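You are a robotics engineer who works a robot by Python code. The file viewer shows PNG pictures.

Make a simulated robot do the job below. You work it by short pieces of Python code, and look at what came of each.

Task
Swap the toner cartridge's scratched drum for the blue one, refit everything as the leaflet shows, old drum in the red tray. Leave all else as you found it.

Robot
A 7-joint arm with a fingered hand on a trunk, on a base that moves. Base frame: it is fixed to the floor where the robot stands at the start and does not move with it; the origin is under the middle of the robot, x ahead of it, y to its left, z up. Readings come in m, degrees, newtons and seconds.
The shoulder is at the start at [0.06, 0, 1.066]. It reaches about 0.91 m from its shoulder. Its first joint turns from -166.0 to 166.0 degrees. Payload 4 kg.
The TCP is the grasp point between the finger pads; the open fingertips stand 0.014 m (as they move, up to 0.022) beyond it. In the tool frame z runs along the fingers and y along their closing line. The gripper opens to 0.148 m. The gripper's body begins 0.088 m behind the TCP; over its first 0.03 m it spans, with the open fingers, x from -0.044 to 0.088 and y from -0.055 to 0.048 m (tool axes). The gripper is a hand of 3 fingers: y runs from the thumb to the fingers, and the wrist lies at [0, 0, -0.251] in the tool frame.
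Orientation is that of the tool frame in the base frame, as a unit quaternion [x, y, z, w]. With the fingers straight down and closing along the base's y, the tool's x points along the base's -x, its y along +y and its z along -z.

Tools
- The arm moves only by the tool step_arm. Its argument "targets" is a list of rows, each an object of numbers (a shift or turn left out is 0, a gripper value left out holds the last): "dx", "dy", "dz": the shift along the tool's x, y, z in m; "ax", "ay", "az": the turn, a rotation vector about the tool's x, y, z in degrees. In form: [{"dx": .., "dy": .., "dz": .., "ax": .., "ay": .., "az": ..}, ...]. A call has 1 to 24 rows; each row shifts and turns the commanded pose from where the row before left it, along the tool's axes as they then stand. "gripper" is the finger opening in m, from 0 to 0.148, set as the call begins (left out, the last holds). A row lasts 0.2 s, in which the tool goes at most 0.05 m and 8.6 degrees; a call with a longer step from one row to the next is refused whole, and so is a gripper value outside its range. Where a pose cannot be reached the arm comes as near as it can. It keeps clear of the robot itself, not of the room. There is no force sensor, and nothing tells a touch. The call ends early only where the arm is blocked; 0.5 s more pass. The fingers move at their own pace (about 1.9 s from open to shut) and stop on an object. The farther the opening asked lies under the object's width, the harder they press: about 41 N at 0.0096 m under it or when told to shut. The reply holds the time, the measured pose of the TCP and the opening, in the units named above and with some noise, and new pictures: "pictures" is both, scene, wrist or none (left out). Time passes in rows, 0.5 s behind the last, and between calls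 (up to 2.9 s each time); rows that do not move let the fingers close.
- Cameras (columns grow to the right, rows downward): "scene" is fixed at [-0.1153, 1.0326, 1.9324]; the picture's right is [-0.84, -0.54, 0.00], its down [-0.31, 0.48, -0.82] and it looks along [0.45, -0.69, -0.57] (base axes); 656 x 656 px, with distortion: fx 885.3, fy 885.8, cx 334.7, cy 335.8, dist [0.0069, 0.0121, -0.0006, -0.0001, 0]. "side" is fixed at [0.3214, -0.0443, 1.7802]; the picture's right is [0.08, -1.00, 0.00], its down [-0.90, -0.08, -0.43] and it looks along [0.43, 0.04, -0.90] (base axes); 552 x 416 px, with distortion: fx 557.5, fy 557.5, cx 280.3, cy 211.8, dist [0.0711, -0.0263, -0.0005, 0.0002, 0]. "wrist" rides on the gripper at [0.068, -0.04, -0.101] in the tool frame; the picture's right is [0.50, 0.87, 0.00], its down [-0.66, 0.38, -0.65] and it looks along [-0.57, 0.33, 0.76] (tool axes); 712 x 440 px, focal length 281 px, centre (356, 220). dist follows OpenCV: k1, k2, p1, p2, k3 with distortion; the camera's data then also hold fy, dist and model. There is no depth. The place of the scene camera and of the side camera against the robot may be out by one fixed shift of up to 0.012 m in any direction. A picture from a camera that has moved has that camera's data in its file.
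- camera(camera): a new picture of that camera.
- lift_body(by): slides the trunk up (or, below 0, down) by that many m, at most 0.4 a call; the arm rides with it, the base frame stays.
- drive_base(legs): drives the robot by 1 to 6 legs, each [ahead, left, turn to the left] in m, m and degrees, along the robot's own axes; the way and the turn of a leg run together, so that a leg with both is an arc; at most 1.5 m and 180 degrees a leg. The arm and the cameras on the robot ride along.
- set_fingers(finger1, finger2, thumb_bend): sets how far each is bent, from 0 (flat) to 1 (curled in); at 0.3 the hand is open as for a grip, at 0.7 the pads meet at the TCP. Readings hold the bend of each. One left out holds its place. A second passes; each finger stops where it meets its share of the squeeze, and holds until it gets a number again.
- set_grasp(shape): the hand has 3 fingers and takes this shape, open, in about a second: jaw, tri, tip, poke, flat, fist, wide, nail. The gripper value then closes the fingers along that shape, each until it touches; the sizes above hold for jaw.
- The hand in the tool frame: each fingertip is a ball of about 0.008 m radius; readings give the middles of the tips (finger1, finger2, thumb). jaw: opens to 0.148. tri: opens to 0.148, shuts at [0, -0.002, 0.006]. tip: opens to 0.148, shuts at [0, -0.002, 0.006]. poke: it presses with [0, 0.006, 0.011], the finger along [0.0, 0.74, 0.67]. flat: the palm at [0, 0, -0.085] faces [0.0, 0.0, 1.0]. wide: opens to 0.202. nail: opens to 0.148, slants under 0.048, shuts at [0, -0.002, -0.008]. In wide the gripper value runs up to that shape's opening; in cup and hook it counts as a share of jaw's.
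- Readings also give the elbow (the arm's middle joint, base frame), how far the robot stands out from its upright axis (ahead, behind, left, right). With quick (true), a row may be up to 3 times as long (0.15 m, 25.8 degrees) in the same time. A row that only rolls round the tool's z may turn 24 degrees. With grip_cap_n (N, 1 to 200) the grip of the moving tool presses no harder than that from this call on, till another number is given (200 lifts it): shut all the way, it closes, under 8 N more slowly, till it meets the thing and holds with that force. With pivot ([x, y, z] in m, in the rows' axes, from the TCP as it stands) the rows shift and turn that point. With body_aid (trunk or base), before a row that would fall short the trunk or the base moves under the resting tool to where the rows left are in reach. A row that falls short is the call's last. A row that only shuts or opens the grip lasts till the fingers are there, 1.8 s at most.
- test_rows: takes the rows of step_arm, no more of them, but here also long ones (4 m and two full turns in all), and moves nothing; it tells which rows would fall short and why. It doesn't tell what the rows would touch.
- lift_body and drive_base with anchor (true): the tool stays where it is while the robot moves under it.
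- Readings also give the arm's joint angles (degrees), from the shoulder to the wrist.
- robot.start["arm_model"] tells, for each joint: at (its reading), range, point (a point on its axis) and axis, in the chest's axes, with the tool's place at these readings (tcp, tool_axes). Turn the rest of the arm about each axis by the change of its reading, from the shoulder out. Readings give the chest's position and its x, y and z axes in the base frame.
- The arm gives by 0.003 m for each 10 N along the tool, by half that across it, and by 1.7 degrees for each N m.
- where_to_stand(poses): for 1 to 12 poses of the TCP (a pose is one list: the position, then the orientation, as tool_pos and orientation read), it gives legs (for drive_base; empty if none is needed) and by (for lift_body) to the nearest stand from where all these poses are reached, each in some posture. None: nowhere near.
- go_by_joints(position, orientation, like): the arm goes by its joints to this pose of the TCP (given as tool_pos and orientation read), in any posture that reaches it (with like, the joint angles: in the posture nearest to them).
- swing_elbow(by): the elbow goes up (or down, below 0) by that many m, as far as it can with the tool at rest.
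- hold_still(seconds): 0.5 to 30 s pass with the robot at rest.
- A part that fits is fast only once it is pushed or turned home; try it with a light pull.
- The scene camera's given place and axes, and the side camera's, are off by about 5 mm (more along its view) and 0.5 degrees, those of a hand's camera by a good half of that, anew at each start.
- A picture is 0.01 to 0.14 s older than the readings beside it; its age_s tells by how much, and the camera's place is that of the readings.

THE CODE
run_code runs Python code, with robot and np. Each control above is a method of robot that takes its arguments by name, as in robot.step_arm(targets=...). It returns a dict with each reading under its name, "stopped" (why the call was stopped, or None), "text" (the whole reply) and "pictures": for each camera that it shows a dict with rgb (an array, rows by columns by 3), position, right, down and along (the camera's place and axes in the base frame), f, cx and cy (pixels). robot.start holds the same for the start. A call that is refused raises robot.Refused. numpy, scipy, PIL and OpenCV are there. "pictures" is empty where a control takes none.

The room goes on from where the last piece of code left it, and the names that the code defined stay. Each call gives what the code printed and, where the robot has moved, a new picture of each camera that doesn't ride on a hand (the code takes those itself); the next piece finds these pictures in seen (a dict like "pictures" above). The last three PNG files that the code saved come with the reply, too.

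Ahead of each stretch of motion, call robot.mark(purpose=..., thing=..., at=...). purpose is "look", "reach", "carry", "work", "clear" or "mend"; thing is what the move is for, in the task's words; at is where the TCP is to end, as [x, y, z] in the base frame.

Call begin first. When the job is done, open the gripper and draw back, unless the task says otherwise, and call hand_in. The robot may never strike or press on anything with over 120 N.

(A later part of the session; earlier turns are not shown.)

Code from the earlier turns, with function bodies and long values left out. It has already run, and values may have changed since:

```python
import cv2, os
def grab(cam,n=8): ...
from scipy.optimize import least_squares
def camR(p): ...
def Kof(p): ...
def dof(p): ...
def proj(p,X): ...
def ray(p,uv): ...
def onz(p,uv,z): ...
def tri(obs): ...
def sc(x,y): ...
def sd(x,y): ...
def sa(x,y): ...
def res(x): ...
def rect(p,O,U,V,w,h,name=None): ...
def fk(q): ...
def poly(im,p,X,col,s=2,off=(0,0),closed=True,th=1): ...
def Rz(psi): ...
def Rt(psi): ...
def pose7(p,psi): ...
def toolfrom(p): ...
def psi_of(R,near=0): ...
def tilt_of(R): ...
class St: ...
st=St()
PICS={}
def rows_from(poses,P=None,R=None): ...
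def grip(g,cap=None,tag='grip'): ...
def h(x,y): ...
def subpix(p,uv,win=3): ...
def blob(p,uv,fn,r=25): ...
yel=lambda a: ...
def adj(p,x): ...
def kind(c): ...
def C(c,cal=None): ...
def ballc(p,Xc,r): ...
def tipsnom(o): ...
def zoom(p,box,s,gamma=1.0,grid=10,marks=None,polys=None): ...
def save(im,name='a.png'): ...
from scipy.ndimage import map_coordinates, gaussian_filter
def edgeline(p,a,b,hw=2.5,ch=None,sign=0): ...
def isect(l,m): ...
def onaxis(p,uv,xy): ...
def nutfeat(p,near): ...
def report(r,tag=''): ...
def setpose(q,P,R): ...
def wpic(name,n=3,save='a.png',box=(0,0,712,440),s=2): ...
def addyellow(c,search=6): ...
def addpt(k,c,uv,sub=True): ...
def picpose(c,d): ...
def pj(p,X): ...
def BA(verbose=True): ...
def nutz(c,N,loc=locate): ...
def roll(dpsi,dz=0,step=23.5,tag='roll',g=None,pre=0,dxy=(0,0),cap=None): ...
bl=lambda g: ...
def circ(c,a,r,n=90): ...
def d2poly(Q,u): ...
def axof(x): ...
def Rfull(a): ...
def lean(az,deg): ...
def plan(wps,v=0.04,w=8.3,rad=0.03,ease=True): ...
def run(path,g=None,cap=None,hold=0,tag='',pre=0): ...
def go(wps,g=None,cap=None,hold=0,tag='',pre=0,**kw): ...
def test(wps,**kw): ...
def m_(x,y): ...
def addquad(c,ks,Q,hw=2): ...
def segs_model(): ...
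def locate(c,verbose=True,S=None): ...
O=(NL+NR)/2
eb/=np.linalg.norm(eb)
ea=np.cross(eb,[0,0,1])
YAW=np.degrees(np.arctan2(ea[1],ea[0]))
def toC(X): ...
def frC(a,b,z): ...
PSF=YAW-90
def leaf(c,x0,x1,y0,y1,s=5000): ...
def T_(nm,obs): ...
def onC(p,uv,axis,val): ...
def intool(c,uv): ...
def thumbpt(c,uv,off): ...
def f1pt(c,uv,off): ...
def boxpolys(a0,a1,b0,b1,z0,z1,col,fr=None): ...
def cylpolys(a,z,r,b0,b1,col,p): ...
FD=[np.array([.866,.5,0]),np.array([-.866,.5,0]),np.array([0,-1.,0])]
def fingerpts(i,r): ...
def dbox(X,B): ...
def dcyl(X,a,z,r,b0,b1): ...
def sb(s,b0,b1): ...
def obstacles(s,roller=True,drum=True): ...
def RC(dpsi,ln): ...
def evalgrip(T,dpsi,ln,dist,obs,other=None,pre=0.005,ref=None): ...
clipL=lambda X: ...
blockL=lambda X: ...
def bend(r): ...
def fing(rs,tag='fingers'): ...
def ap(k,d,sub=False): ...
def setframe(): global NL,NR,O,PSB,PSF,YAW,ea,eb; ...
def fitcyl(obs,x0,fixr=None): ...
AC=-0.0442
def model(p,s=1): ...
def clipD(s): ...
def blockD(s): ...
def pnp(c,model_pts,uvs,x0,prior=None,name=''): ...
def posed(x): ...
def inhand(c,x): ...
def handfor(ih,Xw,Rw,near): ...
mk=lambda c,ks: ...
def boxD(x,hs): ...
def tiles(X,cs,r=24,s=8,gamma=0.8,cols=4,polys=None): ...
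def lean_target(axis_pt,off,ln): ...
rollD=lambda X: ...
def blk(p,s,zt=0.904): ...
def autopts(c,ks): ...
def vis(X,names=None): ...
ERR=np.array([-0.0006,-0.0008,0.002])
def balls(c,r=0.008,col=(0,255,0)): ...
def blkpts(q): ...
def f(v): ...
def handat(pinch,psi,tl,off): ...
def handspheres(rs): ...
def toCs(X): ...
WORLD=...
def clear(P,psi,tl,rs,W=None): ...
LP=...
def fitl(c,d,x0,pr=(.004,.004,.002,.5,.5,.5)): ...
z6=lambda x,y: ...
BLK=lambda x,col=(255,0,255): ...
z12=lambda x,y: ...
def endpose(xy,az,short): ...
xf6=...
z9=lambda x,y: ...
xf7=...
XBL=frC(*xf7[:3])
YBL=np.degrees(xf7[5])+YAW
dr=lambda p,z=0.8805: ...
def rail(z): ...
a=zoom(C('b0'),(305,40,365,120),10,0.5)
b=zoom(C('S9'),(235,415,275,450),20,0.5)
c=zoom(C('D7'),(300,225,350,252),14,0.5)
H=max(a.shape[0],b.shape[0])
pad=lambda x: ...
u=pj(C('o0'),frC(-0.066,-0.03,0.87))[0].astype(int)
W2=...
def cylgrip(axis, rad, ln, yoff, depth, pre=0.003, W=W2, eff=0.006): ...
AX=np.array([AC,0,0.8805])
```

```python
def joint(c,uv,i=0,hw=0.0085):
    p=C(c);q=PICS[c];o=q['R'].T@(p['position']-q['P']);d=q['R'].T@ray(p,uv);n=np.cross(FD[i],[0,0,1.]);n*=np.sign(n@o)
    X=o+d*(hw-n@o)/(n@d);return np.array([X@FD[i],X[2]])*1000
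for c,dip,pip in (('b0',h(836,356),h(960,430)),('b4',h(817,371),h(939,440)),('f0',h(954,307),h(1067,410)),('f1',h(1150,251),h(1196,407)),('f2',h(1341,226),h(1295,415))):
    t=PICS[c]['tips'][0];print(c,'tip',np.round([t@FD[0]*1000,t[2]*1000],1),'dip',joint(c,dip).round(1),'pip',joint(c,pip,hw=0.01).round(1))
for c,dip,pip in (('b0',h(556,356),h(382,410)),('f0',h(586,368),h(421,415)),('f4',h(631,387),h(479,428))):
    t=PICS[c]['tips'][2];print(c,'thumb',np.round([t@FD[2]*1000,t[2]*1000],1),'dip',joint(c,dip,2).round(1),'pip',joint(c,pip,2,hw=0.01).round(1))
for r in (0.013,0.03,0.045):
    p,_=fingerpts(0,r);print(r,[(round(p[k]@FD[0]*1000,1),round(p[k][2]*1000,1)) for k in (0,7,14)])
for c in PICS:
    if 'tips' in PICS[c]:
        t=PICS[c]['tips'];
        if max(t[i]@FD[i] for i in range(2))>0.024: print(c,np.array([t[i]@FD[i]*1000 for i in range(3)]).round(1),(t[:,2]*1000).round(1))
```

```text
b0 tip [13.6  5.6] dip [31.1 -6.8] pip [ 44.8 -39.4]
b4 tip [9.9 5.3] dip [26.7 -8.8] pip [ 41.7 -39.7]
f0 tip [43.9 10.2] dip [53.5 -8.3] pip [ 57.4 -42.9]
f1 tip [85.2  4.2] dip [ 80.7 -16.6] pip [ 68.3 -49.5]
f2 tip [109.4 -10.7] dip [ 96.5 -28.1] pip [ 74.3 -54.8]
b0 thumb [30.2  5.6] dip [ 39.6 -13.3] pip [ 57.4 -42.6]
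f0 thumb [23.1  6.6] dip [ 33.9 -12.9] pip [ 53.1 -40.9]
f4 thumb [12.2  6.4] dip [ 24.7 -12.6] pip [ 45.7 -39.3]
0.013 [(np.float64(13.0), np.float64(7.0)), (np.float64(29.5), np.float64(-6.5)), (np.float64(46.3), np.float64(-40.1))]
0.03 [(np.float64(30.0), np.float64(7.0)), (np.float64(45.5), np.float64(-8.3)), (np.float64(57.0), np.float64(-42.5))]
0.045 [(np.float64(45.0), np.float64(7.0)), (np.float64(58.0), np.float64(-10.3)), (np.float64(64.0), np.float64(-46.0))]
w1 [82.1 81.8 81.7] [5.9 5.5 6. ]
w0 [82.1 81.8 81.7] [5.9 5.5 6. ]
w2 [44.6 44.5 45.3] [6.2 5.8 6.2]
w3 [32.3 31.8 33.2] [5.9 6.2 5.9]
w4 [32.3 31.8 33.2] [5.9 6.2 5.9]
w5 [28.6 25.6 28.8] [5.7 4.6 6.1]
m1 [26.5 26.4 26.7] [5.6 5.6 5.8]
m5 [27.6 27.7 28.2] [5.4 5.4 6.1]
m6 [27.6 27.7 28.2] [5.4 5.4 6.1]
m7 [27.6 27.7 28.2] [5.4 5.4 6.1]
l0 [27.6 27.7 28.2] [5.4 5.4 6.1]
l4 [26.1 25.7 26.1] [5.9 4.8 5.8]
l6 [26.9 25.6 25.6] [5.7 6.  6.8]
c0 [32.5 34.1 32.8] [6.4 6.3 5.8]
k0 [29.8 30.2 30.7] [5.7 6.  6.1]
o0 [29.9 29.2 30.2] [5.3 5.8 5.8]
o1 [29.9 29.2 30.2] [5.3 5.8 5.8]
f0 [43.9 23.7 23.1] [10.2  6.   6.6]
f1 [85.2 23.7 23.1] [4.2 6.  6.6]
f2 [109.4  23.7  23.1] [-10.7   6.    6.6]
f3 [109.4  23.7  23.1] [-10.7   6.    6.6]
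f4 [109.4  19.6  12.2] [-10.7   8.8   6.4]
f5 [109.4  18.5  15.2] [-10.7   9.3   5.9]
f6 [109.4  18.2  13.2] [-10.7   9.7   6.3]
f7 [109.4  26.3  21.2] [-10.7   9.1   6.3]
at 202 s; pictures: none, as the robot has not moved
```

```python
def fingerpts(i,r):
    e=FD[i];z=np.array([0,0,1.])
    tip=e*r+z*0.007
    if i==2: dip=e*(r+np.interp(r,[.005,.017,.029,.045,.082],[.0134,.0115,.0093,.0063,-.002]))-z*0.0128
    else: dip=e*(r+np.interp(r,[.004,.018,.029,.045,.06,.082],[.0175,.0165,.0157,.013,.008,-.002]))-z*np.interp(r,[.018,.029,.045,.06,.082],[.0065,.0082,.0103,.0135,.015])
    pip=e*np.interp(r,[.005,.017,.03,.045,.06,.082],[.041,.049,.057,.064,.067,.069])-z*np.interp(r,[.005,.03,.045,.06],[.039,.0425,.046,.0485])
    s=np.linspace(0,1,8)[:,None]
    return np.vstack([tip+(dip-tip)*s,dip+(pip-dip)*s[1:]]),np.r_[np.minimum(0.008+np.linspace(0,1,8)*0.003,0.0093),np.linspace(0.0093,0.011,7)]
q=PICS['w2'];print(q['tips'][0]);save(zoom(C('w2'),(420,100,620,260),5,0.9),'a.png');save(zoom(C('w1'),(480,60,700,260),5,0.9),'b.png')
for yo in (0.004,0.009):
  for ln in (4,8,12):
    for dp in (0,0.0015): cylgrip(AX,0.012,ln,yo,dp,pre=0.0025)
```

```text
[0.039  0.0216 0.0062]
lean 4 yoff 0.004 depth 0 r [44. 44. 14.] tipz [0.8818 0.8792] [{'hop': -2.3, 'rail': 2.3, 'plate': 6.2}, {'hop': -3.7, 'rail': 2.1, 'plate': 6.1}]
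lean 4 yoff 0.004 depth 0.0015 r [43.9 43.9 13.9] tipz [0.8803 0.8778] [{'hop': -2.6, 'rail': 0.9, 'plate': 4.8}, {'hop': -3.7, 'rail': 0.6, 'plate': 4.6}]
lean 8 yoff 0.004 depth 0 r [44. 44. 14.] tipz [0.883 0.878] [{'hop': -0.5, 'rail': 1.1, 'plate': 5.0}, {'hop': -2.1, 'rail': 0.6, 'plate': 4.6}]
lean 8 yoff 0.004 depth 0.0015 r [43.9 43.9 13.9] tipz [0.8815 0.8765] [{'hop': -0.6, 'rail': -0.3, 'plate': 3.5}, {'hop': -2.2, 'rail': -0.8, 'plate': 3.2}]
lean 12 yoff 0.004 depth 0 r [44. 44. 14.] tipz [0.8842 0.8768] [{'hop': 1.0, 'rail': -0.1, 'plate': 3.8}, {'hop': -0.5, 'rail': -0.8, 'plate': 3.2}]
lean 12 yoff 0.004 depth 0.0015 r [43.9 43.9 13.9] tipz [0.8828 0.8753] [{'hop': 0.8, 'rail': -1.4, 'plate': 2.3}, {'hop': -0.8, 'rail': -2.2, 'plate': 1.8}]
lean 4 yoff 0.009 depth 0 r [54. 54.  9.] tipz [0.8818 0.8792] [{'hop': -0.1, 'rail': 2.3, 'plate': 6.2}, {'hop': -1.7, 'rail': 2.1, 'plate': 6.1}]
lean 4 yoff 0.009 depth 0.0015 r [53.9 53.9  8.9] tipz [0.8803 0.8778] [{'hop': -0.2, 'rail': 0.9, 'plate': 4.8}, {'hop': -1.8, 'rail': 0.6, 'plate': 4.6}]
lean 8 yoff 0.009 depth 0 r [54. 54.  9.] tipz [0.883 0.878] [{'hop': 1.4, 'rail': 1.1, 'plate': 5.0}, {'hop': -0.1, 'rail': 0.6, 'plate': 4.6}]
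lean 8 yoff 0.009 depth 0.0015 r [53.9 53.9  8.9] tipz [0.8815 0.8765] [{'hop': 1.2, 'rail': -0.3, 'plate': 3.5}, {'hop': -0.3, 'rail': -0.8, 'plate': 3.2}]
lean 12 yoff 0.009 depth 0 r [54. 54.  9.] tipz [0.8842 0.8768] [{'hop': 3.0, 'rail': -0.1, 'plate': 3.8}, {'hop': 1.5, 'rail': -0.8, 'plate': 3.2}]
lean 12 yoff 0.009 depth 0.0015 r [53.9 53.9  8.9] tipz [0.8828 0.8753] [{'hop': 2.7, 'rail': -1.4, 'plate': 2.3}, {'hop': 1.3, 'rail': -2.2, 'plate': 1.8}]
at 202 s; pictures: a.png, b.png
```

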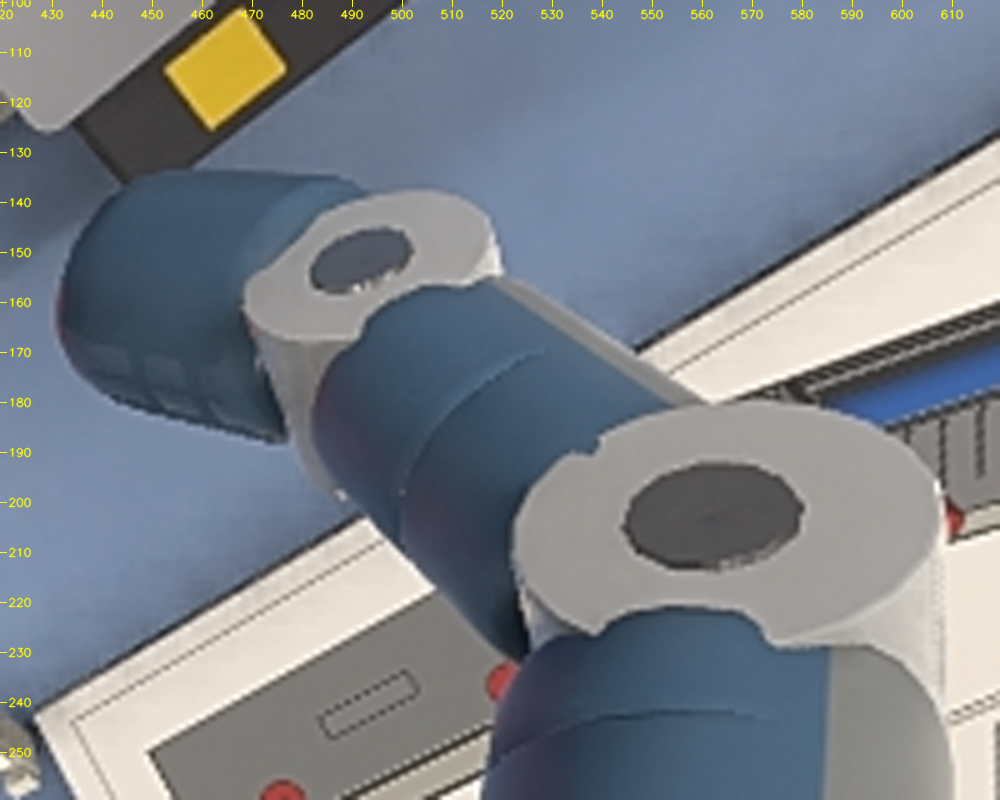

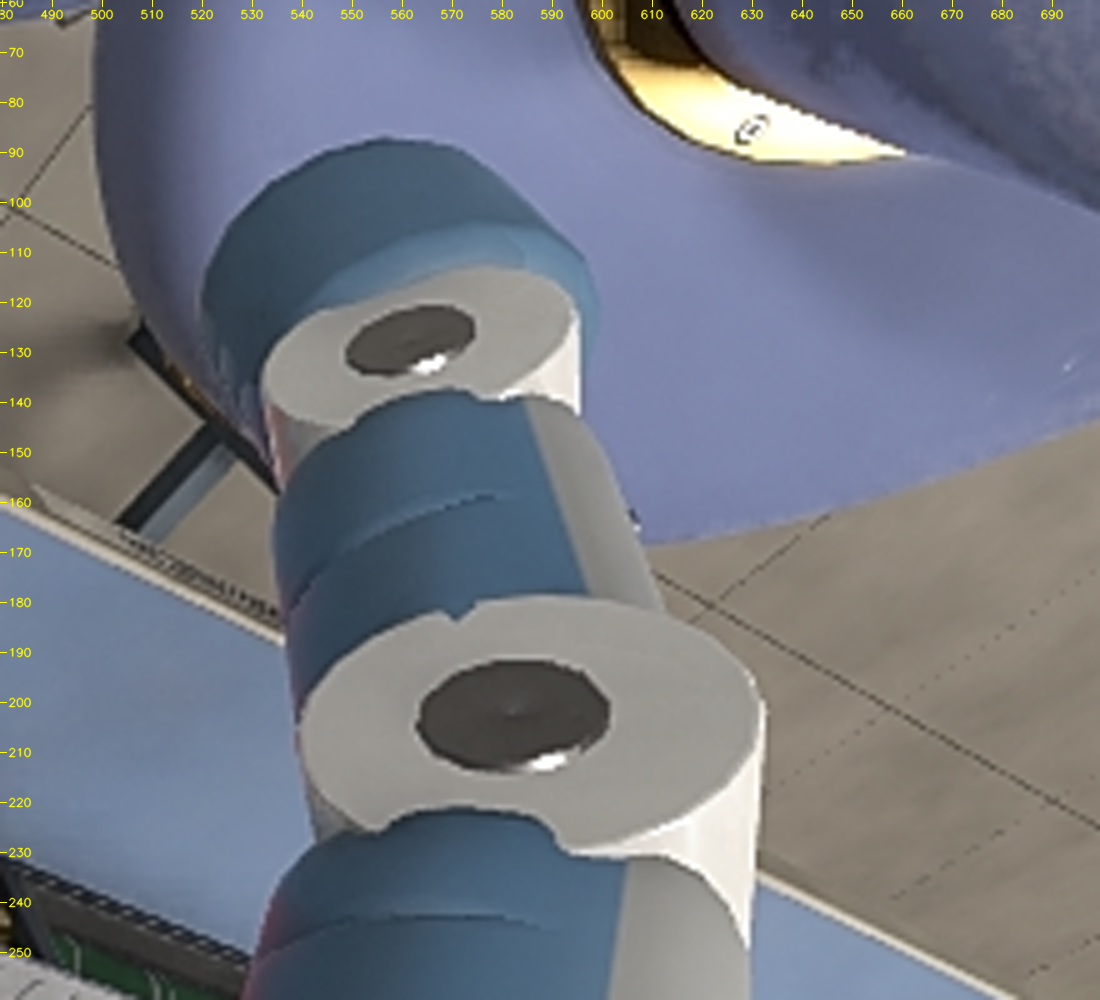

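```python
print(joint('w2',(491.7,151.7)),joint('w2',(562.1,202.5),hw=.01),joint('w1',(561.5,127.7)),joint('w1',(582.1,202.3),hw=.01))
TD,rsD=cylgrip(np.array([AC,-0.003,0.8805]),0.012,6,0.009,0.001,pre=0.0025)
GD=frC(*TD);TLD=lean(180+YAW,6)
robot.mark(purpose='reach',thing='scratched drum',at=GD.tolist())
W_=[(st.P+[0.0,0,0.04],st.psi,0.02,st.tl),((0.78,0.14,0.965),-135,0.04,st.tl*0.62),(GD+[0,0.02,0.075],PSF,0.04,TLD),(GD+[0,0,0.042]-ERR,PSF,0.025,TLD)]
pa=plan(W_);test(W_)
print([min(clear(a[:3],a[3],a[4:6],[0.036,0.036,0.036]).values()) for a in pa])
run(pa[:3],tag='rise');run(pa[3:],g=0.056,cap=12,tag='over drum')
print(st.last['elbow'])
fing([0.059,0.059,0.0125])
wpic('g0');locate('g0')
```

```text
[ 57.7589 -11.4622] [ 62.8629 -45.6801] [ 77.8443 -15.1421] [ 66.1041 -47.7472]
lean 6 yoff 0.009 depth 0.001 r [53.9 53.9  9. ] tipz [0.8814 0.8776] [{'hop': 0.5, 'rail': 0.8, 'plate': 4.6}, {'hop': -1.0, 'rail': 0.4, 'plate': 4.4}]
every row is in reach
fingertips at the last pose, as now bent (base frame): [[0.736, 0.097, 0.944], [0.707, -0.023, 0.92], [0.671, -0.004, 0.919]]
[1.9, 8.4, 3.8, 12.1, 21.7, 29.2, 30.5, 24.3, 22.9, 25.1, 33.8, 39.7, 38.0, 35.1, 20.3, 14.8]
rise (3 rows) t 203.1 stop None P [0.8086 0.1771 0.9322] psi -146.21 tilt [ 43.83 -10.01] err mm [-0.9 -1.   1.8] fk err [ 0.2 -0.1  3.7] open 0.1072
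   J [-97.8, 52.4, -55.3, 102.9, -20.7, 25.8, 149.9] tips [[0.0951, 0.0541, -0.0107], [-0.022, 0.0133, 0.0061], [0.0001, -0.0212, 0.0063]] chest z 1.0686
over drum (13 rows) t 206.1 stop None P [ 0.6909 -0.0031  0.9279] psi -85.26 tilt [5.92 0.22] err mm [ 0.2 -1.8  2.4] fk err [ 0.7 -0.8  2.9] open 0.0566
   J [-49.0, 10.7, -19.5, 127.7, 1.4, 36.9, 24.3] tips [[0.0316, 0.0176, 0.0056], [-0.0311, 0.0185, 0.0056], [-0.0001, -0.0365, 0.0065]] chest z 1.0687
[0.446, -0.1151, 1.3901]
fingers t 207.3 stop None P [ 0.6911 -0.0029  0.9281] psi -85.28 tilt [6.02 0.21] err mm [ 0.4 -1.6  2.6] fk err [ 0.7 -0.8  3.3] open 0.0524
   J [-49.0, 10.7, -19.5, 127.7, 1.4, 36.9, 24.4] tips [[0.0516, 0.0292, 0.0053], [-0.0521, 0.0301, 0.0059], [-0.0012, -0.0144, 0.0063]] chest z 1.0687
   bend [0.42, 0.42, 0.67] r [59.2856 60.1686 14.4   ] asked [59.  59.  12.5]
  located g0 [ 0.691  -0.0031  0.9278] [-0.1 -0.1 -0.3] n 102 med res 0.15 cmd err [ 0.2 -1.7  2.3]
at 207 s; pictures: scene, side, a.png
```

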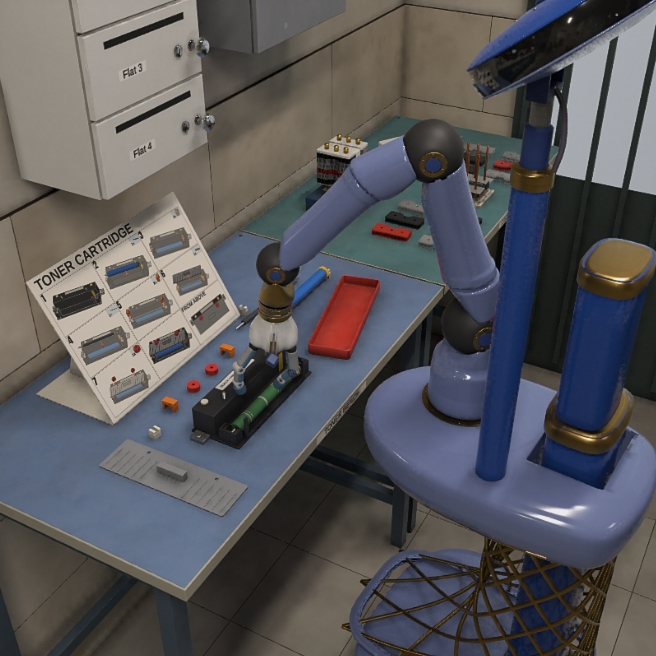

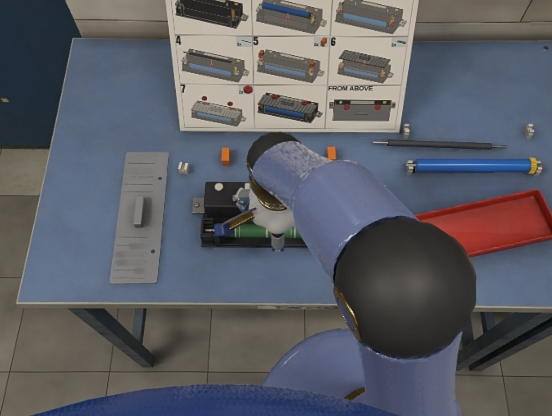

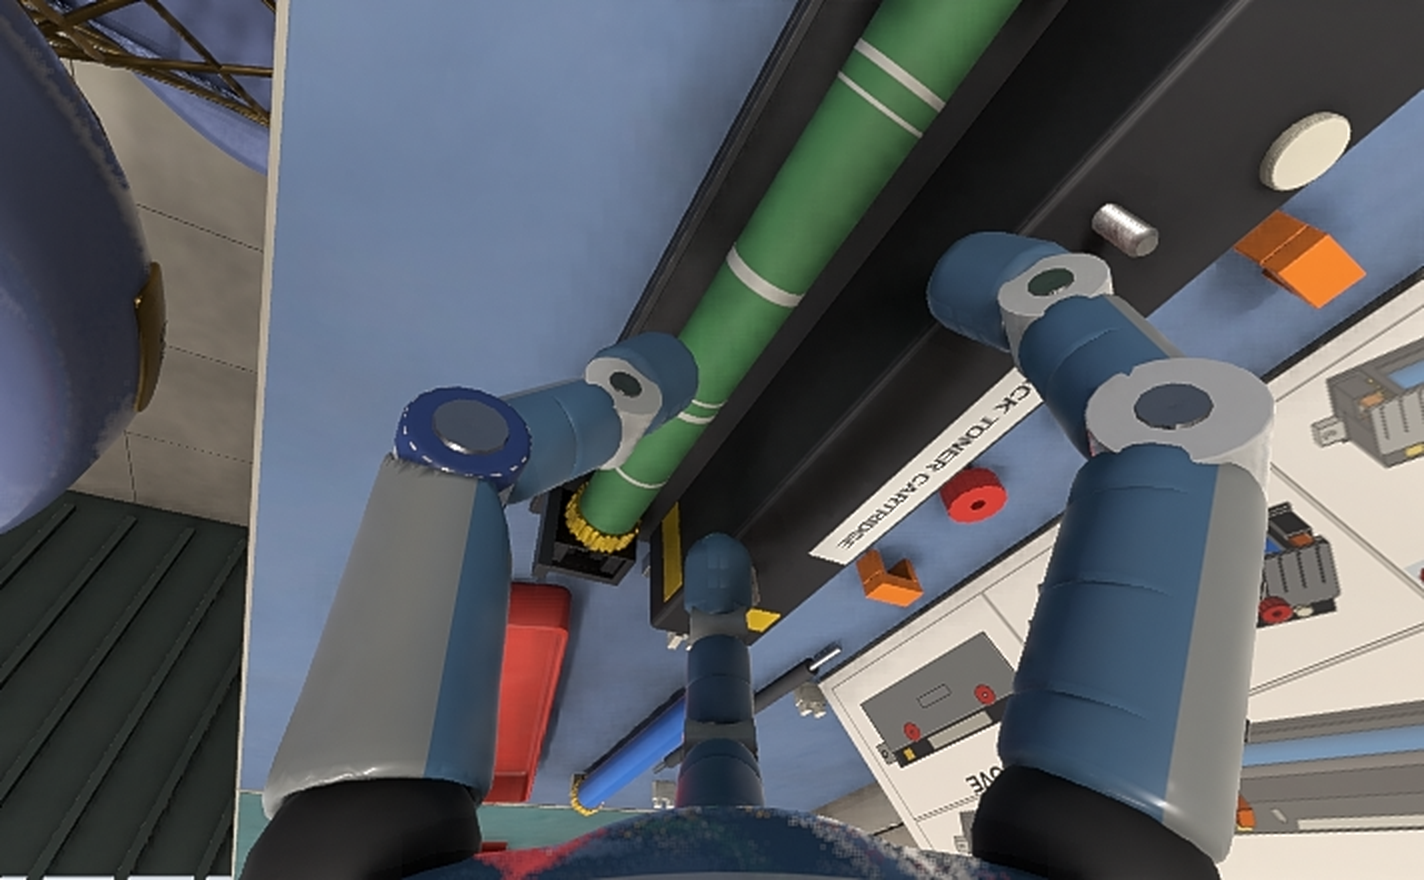

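```python
E=np.array([0.0002,-0.0016,0.0023])
GD2=GD+[0,0,-0.0008]
go([(GD2+[-0.0028,0,0.02]-E,PSF,0.018,TLD),(GD2-E,PSF,0.008,TLD)],rad=0.008,tag='down on drum')
wpic('g1');locate('g1')
def tipsC(c): q=PICS[c];return toCs(q['P']+q['tips']@q['R'].T)
X=tipsC('g1');print(((X-[AC,0,0.8805])*1000).round(1))
```

```text
down on drum (5 rows) t 208.8 stop None P [ 0.689  -0.0016  0.885 ] psi -85.43 tilt [5.92 0.13] err mm [-1.  -1.1  2.6] fk err [ 0.6 -1.   4.1] open 0.0517
   J [-47.3, 16.5, -17.8, 130.0, 4.5, 29.0, 22.3] tips [[0.0516, 0.0292, 0.0053], [-0.0513, 0.0289, 0.0051], [0.0003, -0.0131, 0.0058]] chest z 1.0687
  located g1 [ 0.6891 -0.0018  0.8855] [ 0.1 -0.2  0.5] n 94 med res 0.19 cmd err [-0.8 -1.3  3.1]
[[ 19.   49.    2.9]
 [ 18.7 -53.9   2.9]
 [-23.   -2.3  -2.1]]
at 209 s; pictures: scene, side, a.png
```

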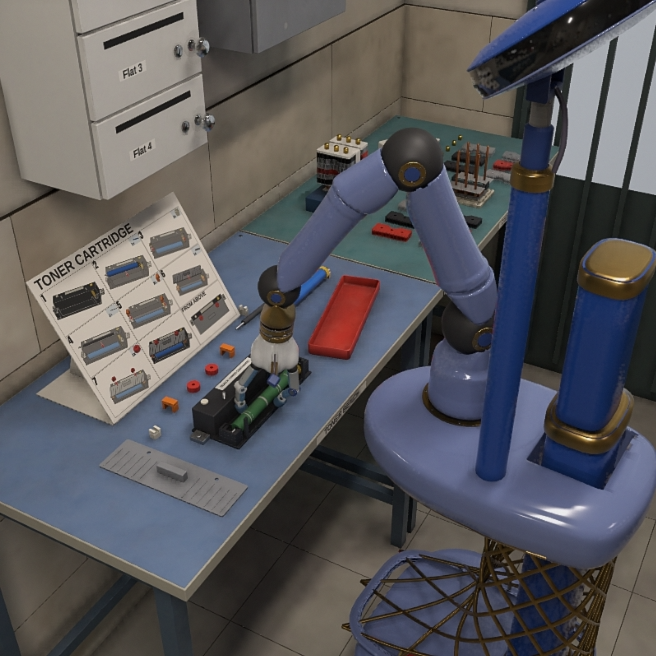

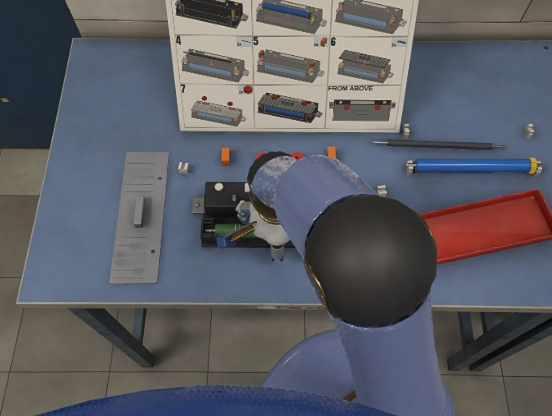

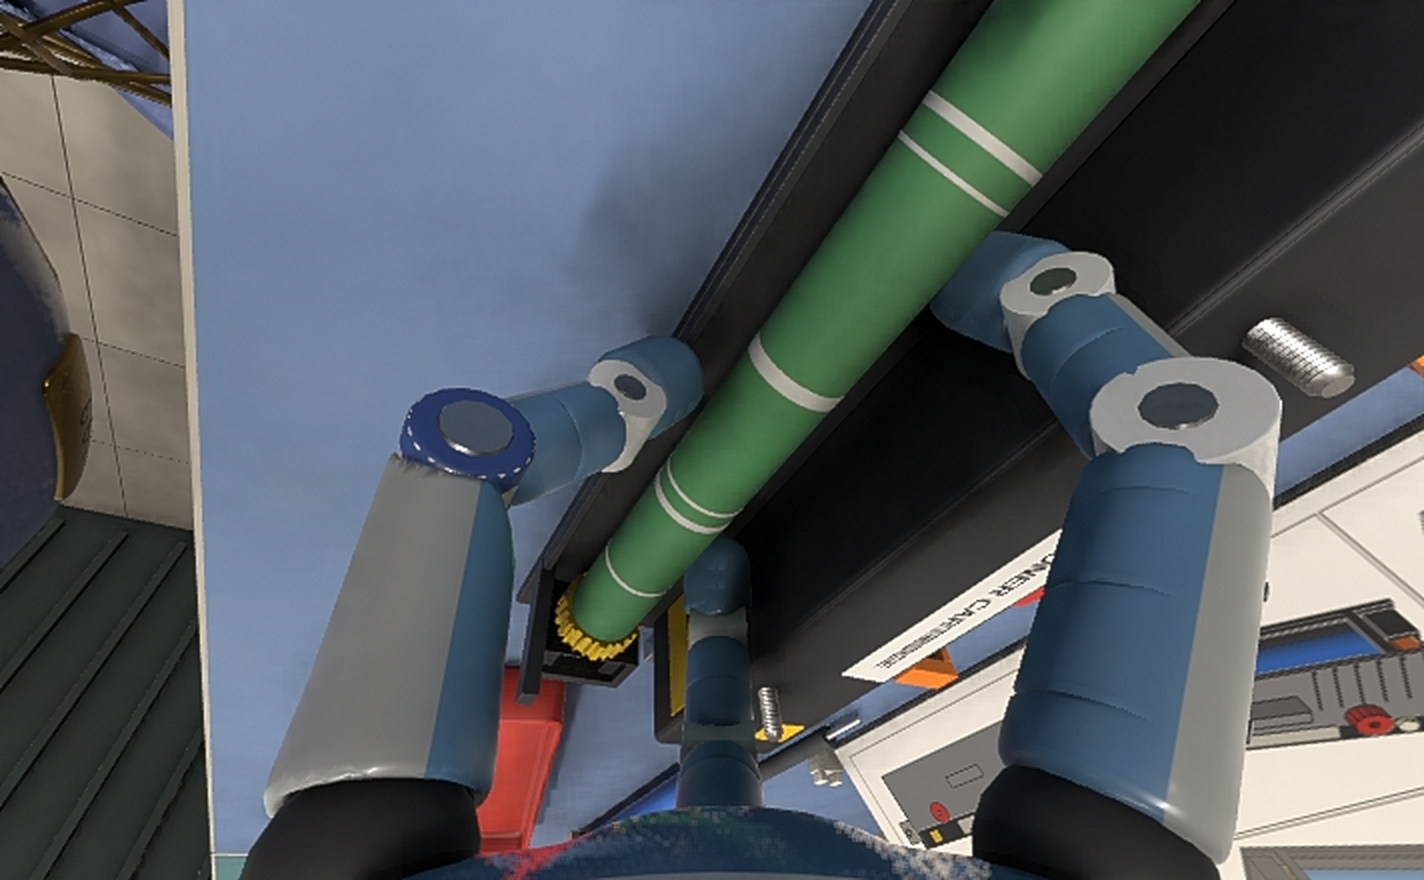

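```python
TLD=lean(180+YAW,5)
go([(st.P+[0,0,-0.001],PSF,0.008,TLD)],tag='settle')
fing([0.048,0.048,0.004])
wpic('g2');locate('g2')
X=tipsC('g2');print(((X-[AC,0,0.8805])*1000).round(1))
```

```text
settle (1 rows) t 209.2 stop None P [ 0.6895 -0.0024  0.8852] psi -85.46 tilt [5.4  0.44] err mm [-0.4 -1.9  3.8] fk err [ 0.  -1.4  2.3] open 0.0521
   J [-46.6, 16.7, -17.4, 129.7, 5.2, 29.6, 21.4] tips [[0.0516, 0.0299, 0.0062], [-0.0509, 0.0303, 0.0062], [0.0003, -0.0131, 0.0058]] chest z 1.0664
fingers t 210.1 stop None P [ 0.6884 -0.0022  0.8858] psi -85.43 tilt [4.67 0.33] err mm [-1.6 -1.7  4.3] fk err [-0.  -1.1  3.5] open 0.0474
   J [-46.1, 16.8, -17.1, 129.1, 5.6, 30.7, 20.8] tips [[0.0487, 0.0289, 0.0066], [-0.0471, 0.0277, 0.0068], [-0.0002, -0.0121, 0.0071]] chest z 1.0663
   bend [0.44, 0.45, 0.69] r [56.6242 54.6386 12.1   ] asked [48. 48.  4.]
  located g2 [ 0.6884 -0.0021  0.8864] [0.  0.1 0.6] n 88 med res 0.12 cmd err [-1.5 -1.6  5. ]
[[ 18.   45.9   1.9]
 [ 16.9 -49.9   1.2]
 [-22.8  -3.   -2.2]]
at 210 s; pictures: scene, side, a.png
```

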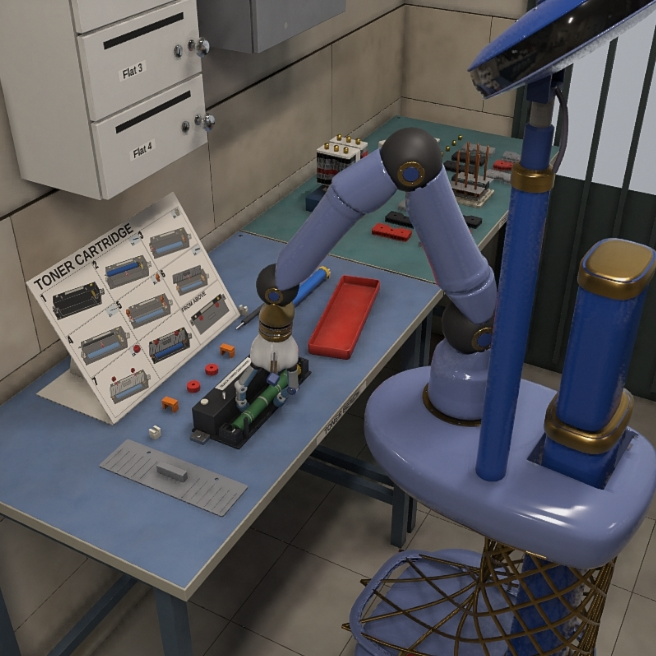

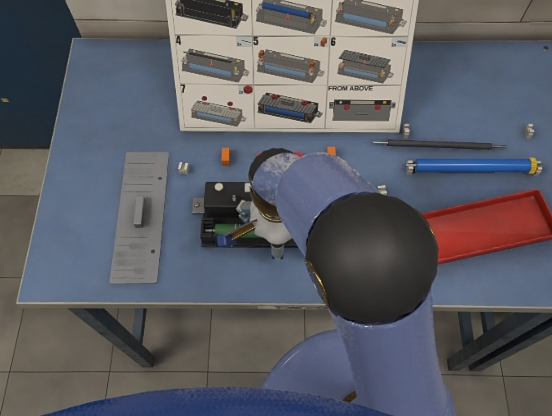

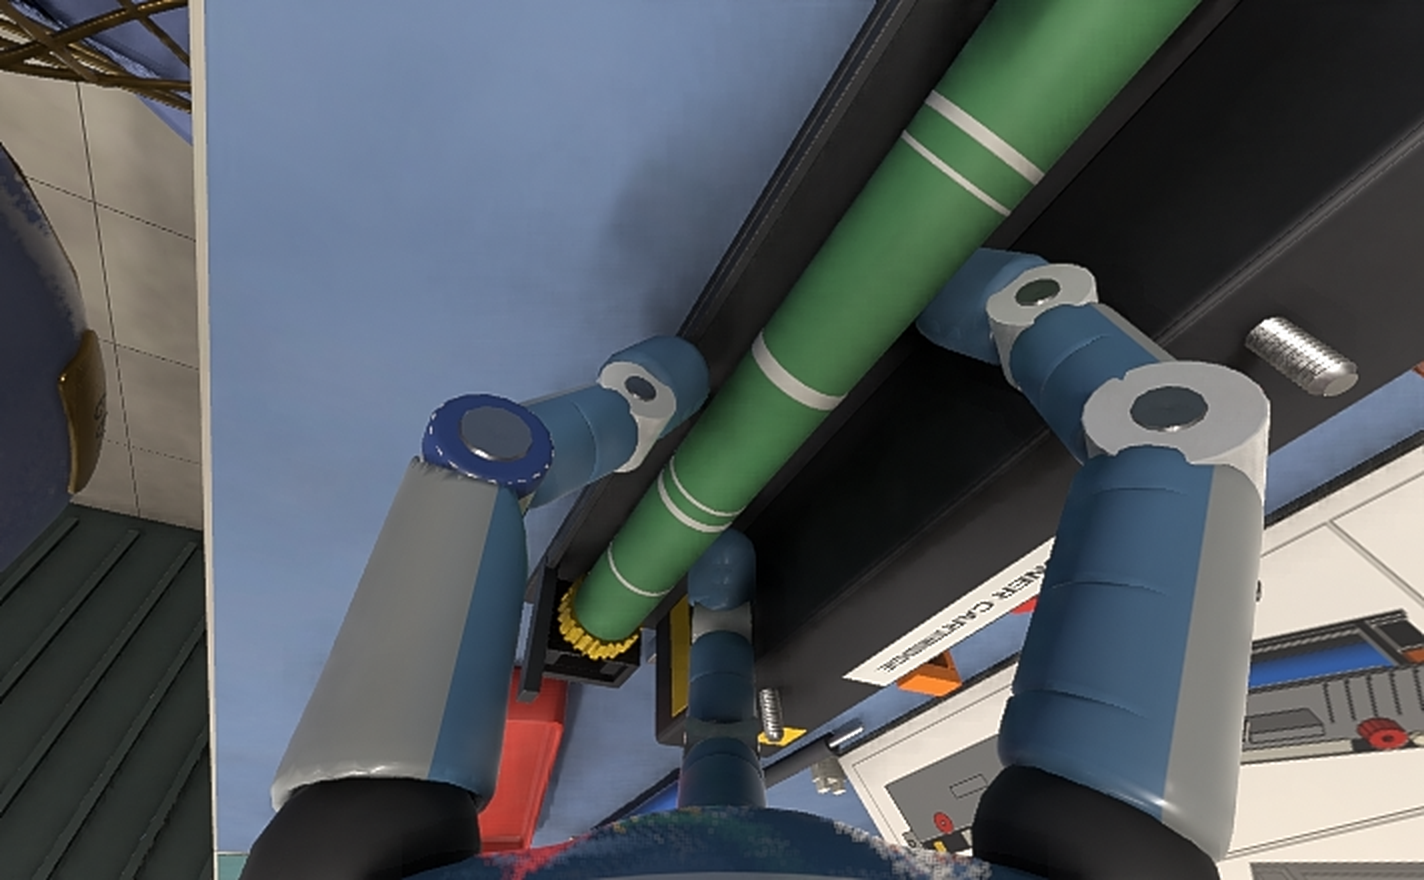

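```python
TLD=lean(180+YAW,3)
go([(np.r_[st.P[:2]+[-0.0005,0],0.8836],PSF,0.008,TLD)],tag='ease')
fing([0.048,0.048,0.004])
wpic('g3');locate('g3')
X=tipsC('g3');print(((X-[AC,0,0.8805])*1000).round(1))
```

```text
ease (1 rows) t 210.6 stop None P [ 0.6894 -0.0029  0.8867] psi -85.43 tilt [2.72 0.24] err mm [-0.  -2.4  3.1] fk err [ 0.5 -1.2  3.6] open 0.0474
   J [-44.7, 17.5, -16.4, 127.6, 6.9, 33.2, 19.1] tips [[0.0487, 0.0284, 0.006], [-0.0478, 0.0284, 0.0063], [-0.0002, -0.0121, 0.0071]] chest z 1.0671
fingers t 211.4 stop None P [ 0.6889 -0.0029  0.8851] psi -85.34 tilt [2.73 0.2 ] err mm [-0.6 -2.3  1.5] fk err [-0.  -0.7  1.6] open 0.0457
   J [-44.7, 17.7, -16.3, 127.6, 7.0, 33.1, 18.8] tips [[0.0463, 0.0289, 0.0066], [-0.0455, 0.028, 0.0065], [0.0002, -0.0107, 0.0076]] chest z 1.0673
   bend [0.45, 0.46, 0.69] r [54.5458 53.403  10.7   ] asked [48. 48.  4.]
  located g3 [ 0.6889 -0.0023  0.8852] [0.1 0.5 0.1] n 83 med res 0.18 cmd err [-0.5 -1.8  1.6]
[[ 18.3  43.3  -0.2]
 [ 17.6 -48.5  -0.6]
 [-21.1  -2.9  -3.4]]
at 211 s; pictures: scene, side, a.png
```

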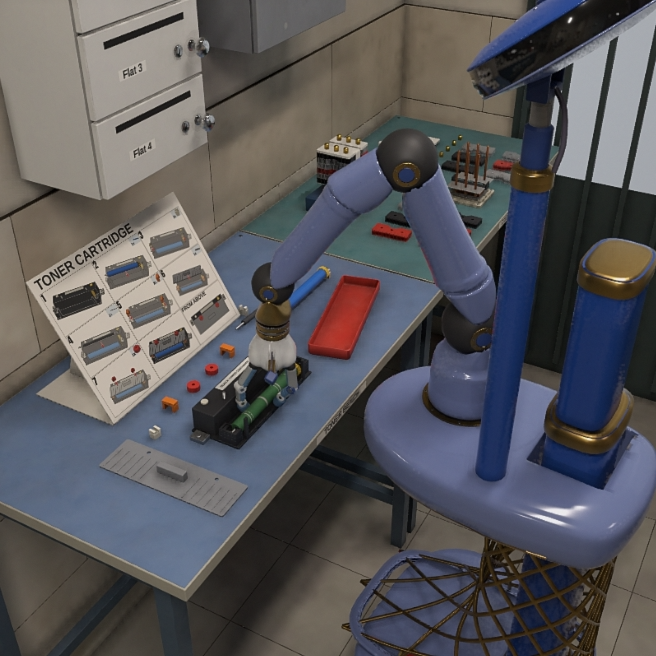

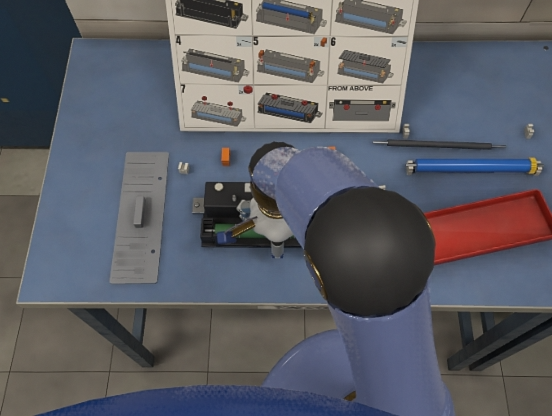

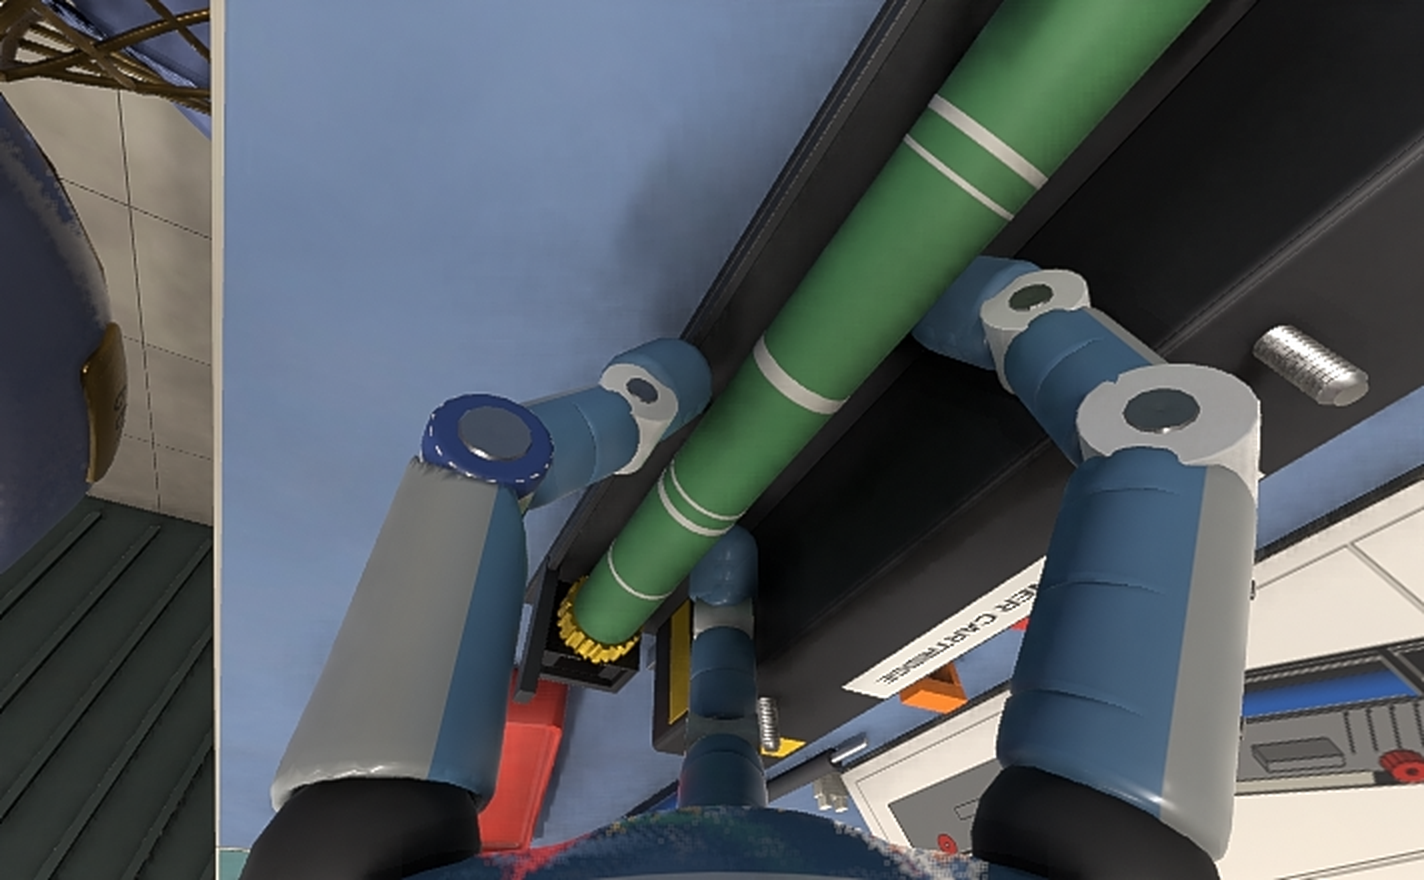

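```python
robot.mark(purpose='carry',thing='scratched drum',at=[0.72,-0.33,0.885])
b=np.r_[st.P,st.psi,st.tl]
run([b+[0,0,z,0,0,0] for z in (0.001,0.0015,0.002,0.004,0.008,0.012)],tag='lift')
wpic('g4');locate('g4')
X=tipsC('g4');print(((X-[AC,0,0.8805])*1000).round(1))
def drumfit(c,x0,r=0.012,bs=np.linspace(-0.075,0.085,33),chan=lambda g:g[...,1]-0.5*(g[...,0]+g[...,2]),hw=5,verbose=True,minc=4):
    # x=(a,z,da/db,dz/db) in the cartridge frame, from the two outlines
    p=C(c);g=chan(PICS[c]['rgb'].astype(np.float32));o=toC(p['position']);x=np.array(x0,float)
    def outl(x):
        A=np.c_[x[0]+x[2]*bs,bs,x[1]+x[3]*bs];t=np.array([x[2],1,x[3]]);t/=np.linalg.norm(t);v=o-A;v-=np.outer(v@t,t);D=np.linalg.norm(v,axis=1,keepdims=True);v/=D;n=np.cross(t,v)
        F=lambda X:pj(p,O+np.outer(X[:,0],ea)+np.outer(X[:,1],eb)+np.outer(X[:,2],[0,0,1]))
        return np.vstack([F(A+r*(v*r/D+s*n*np.sqrt(1-(r/D)**2))) for s in (1,-1)]),np.vstack([F(A)]*2),np.vstack([F(A+t*1e-3)-F(A)]*2)
    for w in (hw,2):
        U,Cc,T=outl(x);T/=np.linalg.norm(T,axis=1,keepdims=True);N=np.c_[-T[:,1],T[:,0]];N*=np.sign(((U-Cc)*N).sum(1))[:,None]
        oo=np.arange(-w-2,w+2.01,0.1);Z=U[:,None]+oo[None,:,None]*N[:,None];v=cv2.remap(g,Z[...,0].astype(np.float32),Z[...,1].astype(np.float32),cv2.INTER_CUBIC)
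        dv=-np.gradient(gaussian_filter(v,(0,5)),axis=1)*10;i=20+dv[:,20:-20].argmax(1);ok=(dv[np.arange(len(i)),i]>minc)&(U[:,1]>3)&(U[:,1]<436)&(U[:,0]>3)&(U[:,0]<708)&(i>20)&(i<len(oo)-21);M=U+oo[i][:,None]*N
        res=least_squares(lambda x:((outl(x)[0]-M)*N).sum(1)[ok]/0.3,x,x_scale=[1e-3,1e-3,1e-2,1e-2],loss='cauchy');x=res.x
    q=PICS[c];ih=q['R'].T@(frC(x[0],toC(q['P'])[1],x[1]+x[3]*toC(q['P'])[1])-q['P'])
    if verbose: print(c,'axis a %.1f z %.1f yaw %.2f pitch %.2f'%(x[0]*1e3,x[1]*1e3,np.degrees(x[2]),np.degrees(x[3])),'n',ok.sum(),'res',np.median(np.abs(res.fun*.3)).round(2),'in hand',(ih*1000).round(1))
    return x
for c in ('g0','g1','g2','g3'): drumfit(c,[AC,0.8805,0,0])
xg4=drumfit('g4',[AC,0.8805+PICS['g4']['P'][2]-0.8855,0,0],hw=7)
```

```text
lift (6 rows) t 212.9 stop None P [ 0.69   -0.0016  0.8967] psi -85.14 tilt [2.82 0.33] err mm [ 0.5 -1.1  1.1] fk err [ 1.2 -0.7  1.3] open 0.0421
   J [-45.0, 16.1, -16.7, 127.1, 6.2, 34.9, 19.4] tips [[0.0446, 0.0271, 0.0058], [-0.0453, 0.027, 0.0059], [0.0002, -0.007, 0.0052]] chest z 1.0673
  located g4 [ 0.6893 -0.0013  0.897 ] [-0.7  0.3  0.3] n 84 med res 0.13 cmd err [-0.1 -0.8  1.4]
[[ 16.8  42.6  12.3]
 [ 17.2 -47.3  11.6]
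 [-17.1  -1.9  10.9]]
g0 axis a -42.9 z 877.7 yaw 0.03 pitch 0.21 n 49 res 0.13 in hand [-0.1  4.8 50.9]
g1 axis a -43.6 z 878.6 yaw -0.24 pitch 0.67 n 60 res 0.18 in hand [-0.  10.4  8.1]
g2 axis a -43.7 z 878.7 yaw -0.27 pitch 0.80 n 59 res 0.09 in hand [-0.  11.1  8.7]
g3 axis a -43.5 z 878.7 yaw 0.28 pitch -0.02 n 61 res 0.13 in hand [-0.1 11.2  7.1]
g4 axis a -44.0 z 889.3 yaw 0.17 pitch 0.39 n 56 res 0.23 in hand [-0.1 10.1  8.2]
at 213 s; pictures: scene, side, a.png
```

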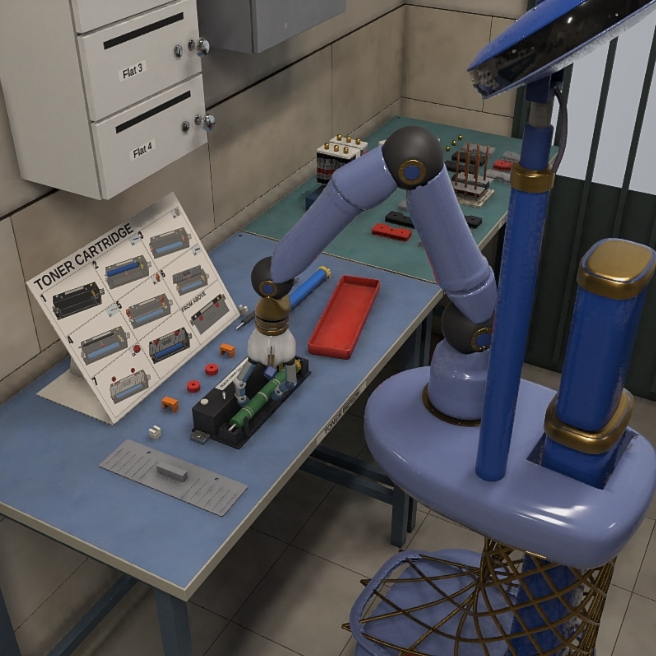

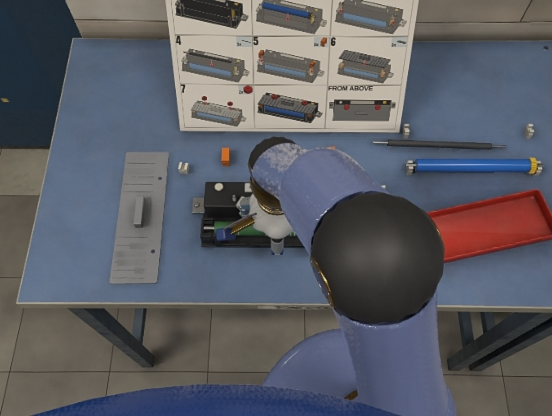

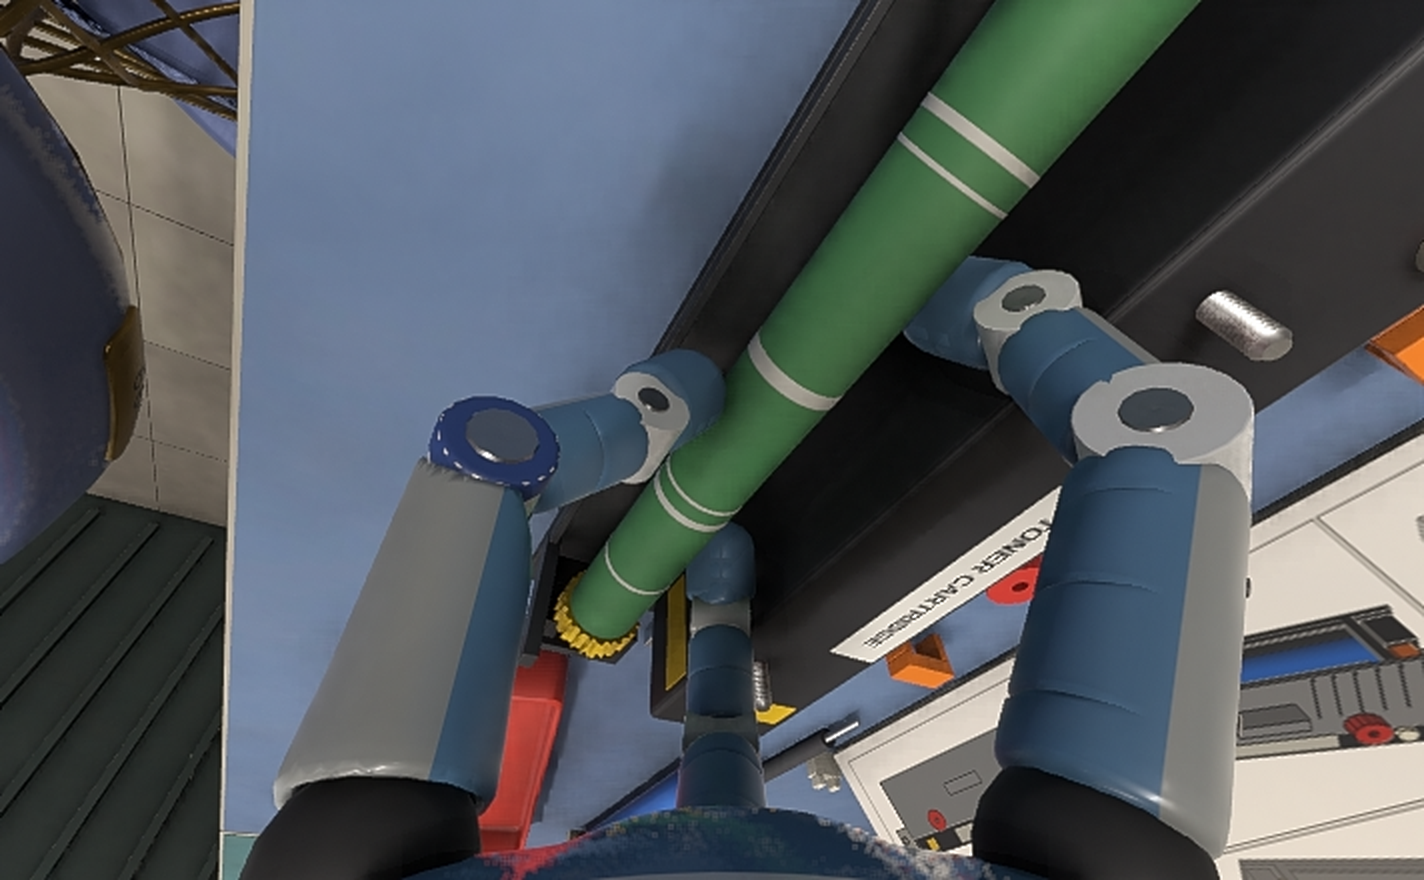

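```python
r=robot.hold_still(seconds=1.0);report(r,'hold')
wpic('g5',save=None);locate('g5')
xg5=drumfit('g5',xg4,hw=7)
def shift(c0,c1,box):
    x0,y0,x1,y1=box;a=PICS[c0]['rgb'][y0:y1,x0:x1].mean(2).astype(np.float32);b=PICS[c1]['rgb'][y0:y1,x0:x1].mean(2).astype(np.float32)
    w=np.eye(2,3,dtype=np.float32);cv2.findTransformECC(a,b,w,cv2.MOTION_TRANSLATION,(3,100,1e-6),None,1);return w[:,2]
print(shift('g4','g5',(440,35,530,115)),shift('g4','g5',(368,160,425,212)),shift('g4','g5',(276,290,322,333)))
save(np.hstack([zoom(C('g4'),(260,130,440,340),4,0.9),zoom(C('g5'),(260,130,440,340),4,0.9)]),'a.png')
```

```text
hold t 213.9 stop None P [ 0.69   -0.0017  0.8967] psi -85.14 tilt [2.83 0.32] err mm [ 0.6 -1.2  1.1] fk err [ 1.3 -0.9  1.3] open 0.0421
   J [-45.0, 16.1, -16.7, 127.1, 6.1, 34.9, 19.5] tips [[0.0446, 0.0271, 0.0058], [-0.0453, 0.027, 0.0059], [0.0002, -0.007, 0.0052]] chest z 1.0673
  located g5 [ 0.6893 -0.0014  0.897 ] [-0.7  0.3  0.3] n 85 med res 0.2 cmd err [-0.1 -0.8  1.4]
g5 axis a -43.9 z 889.0 yaw 0.07 pitch 0.63 n 55 res 0.23 in hand [-0.1 10.3  8.6]
[ 0.118  -0.1671] [ 0.1138 -0.0673] [-0.0774  0.1238]
at 214 s; pictures: scene, side, a.png
```

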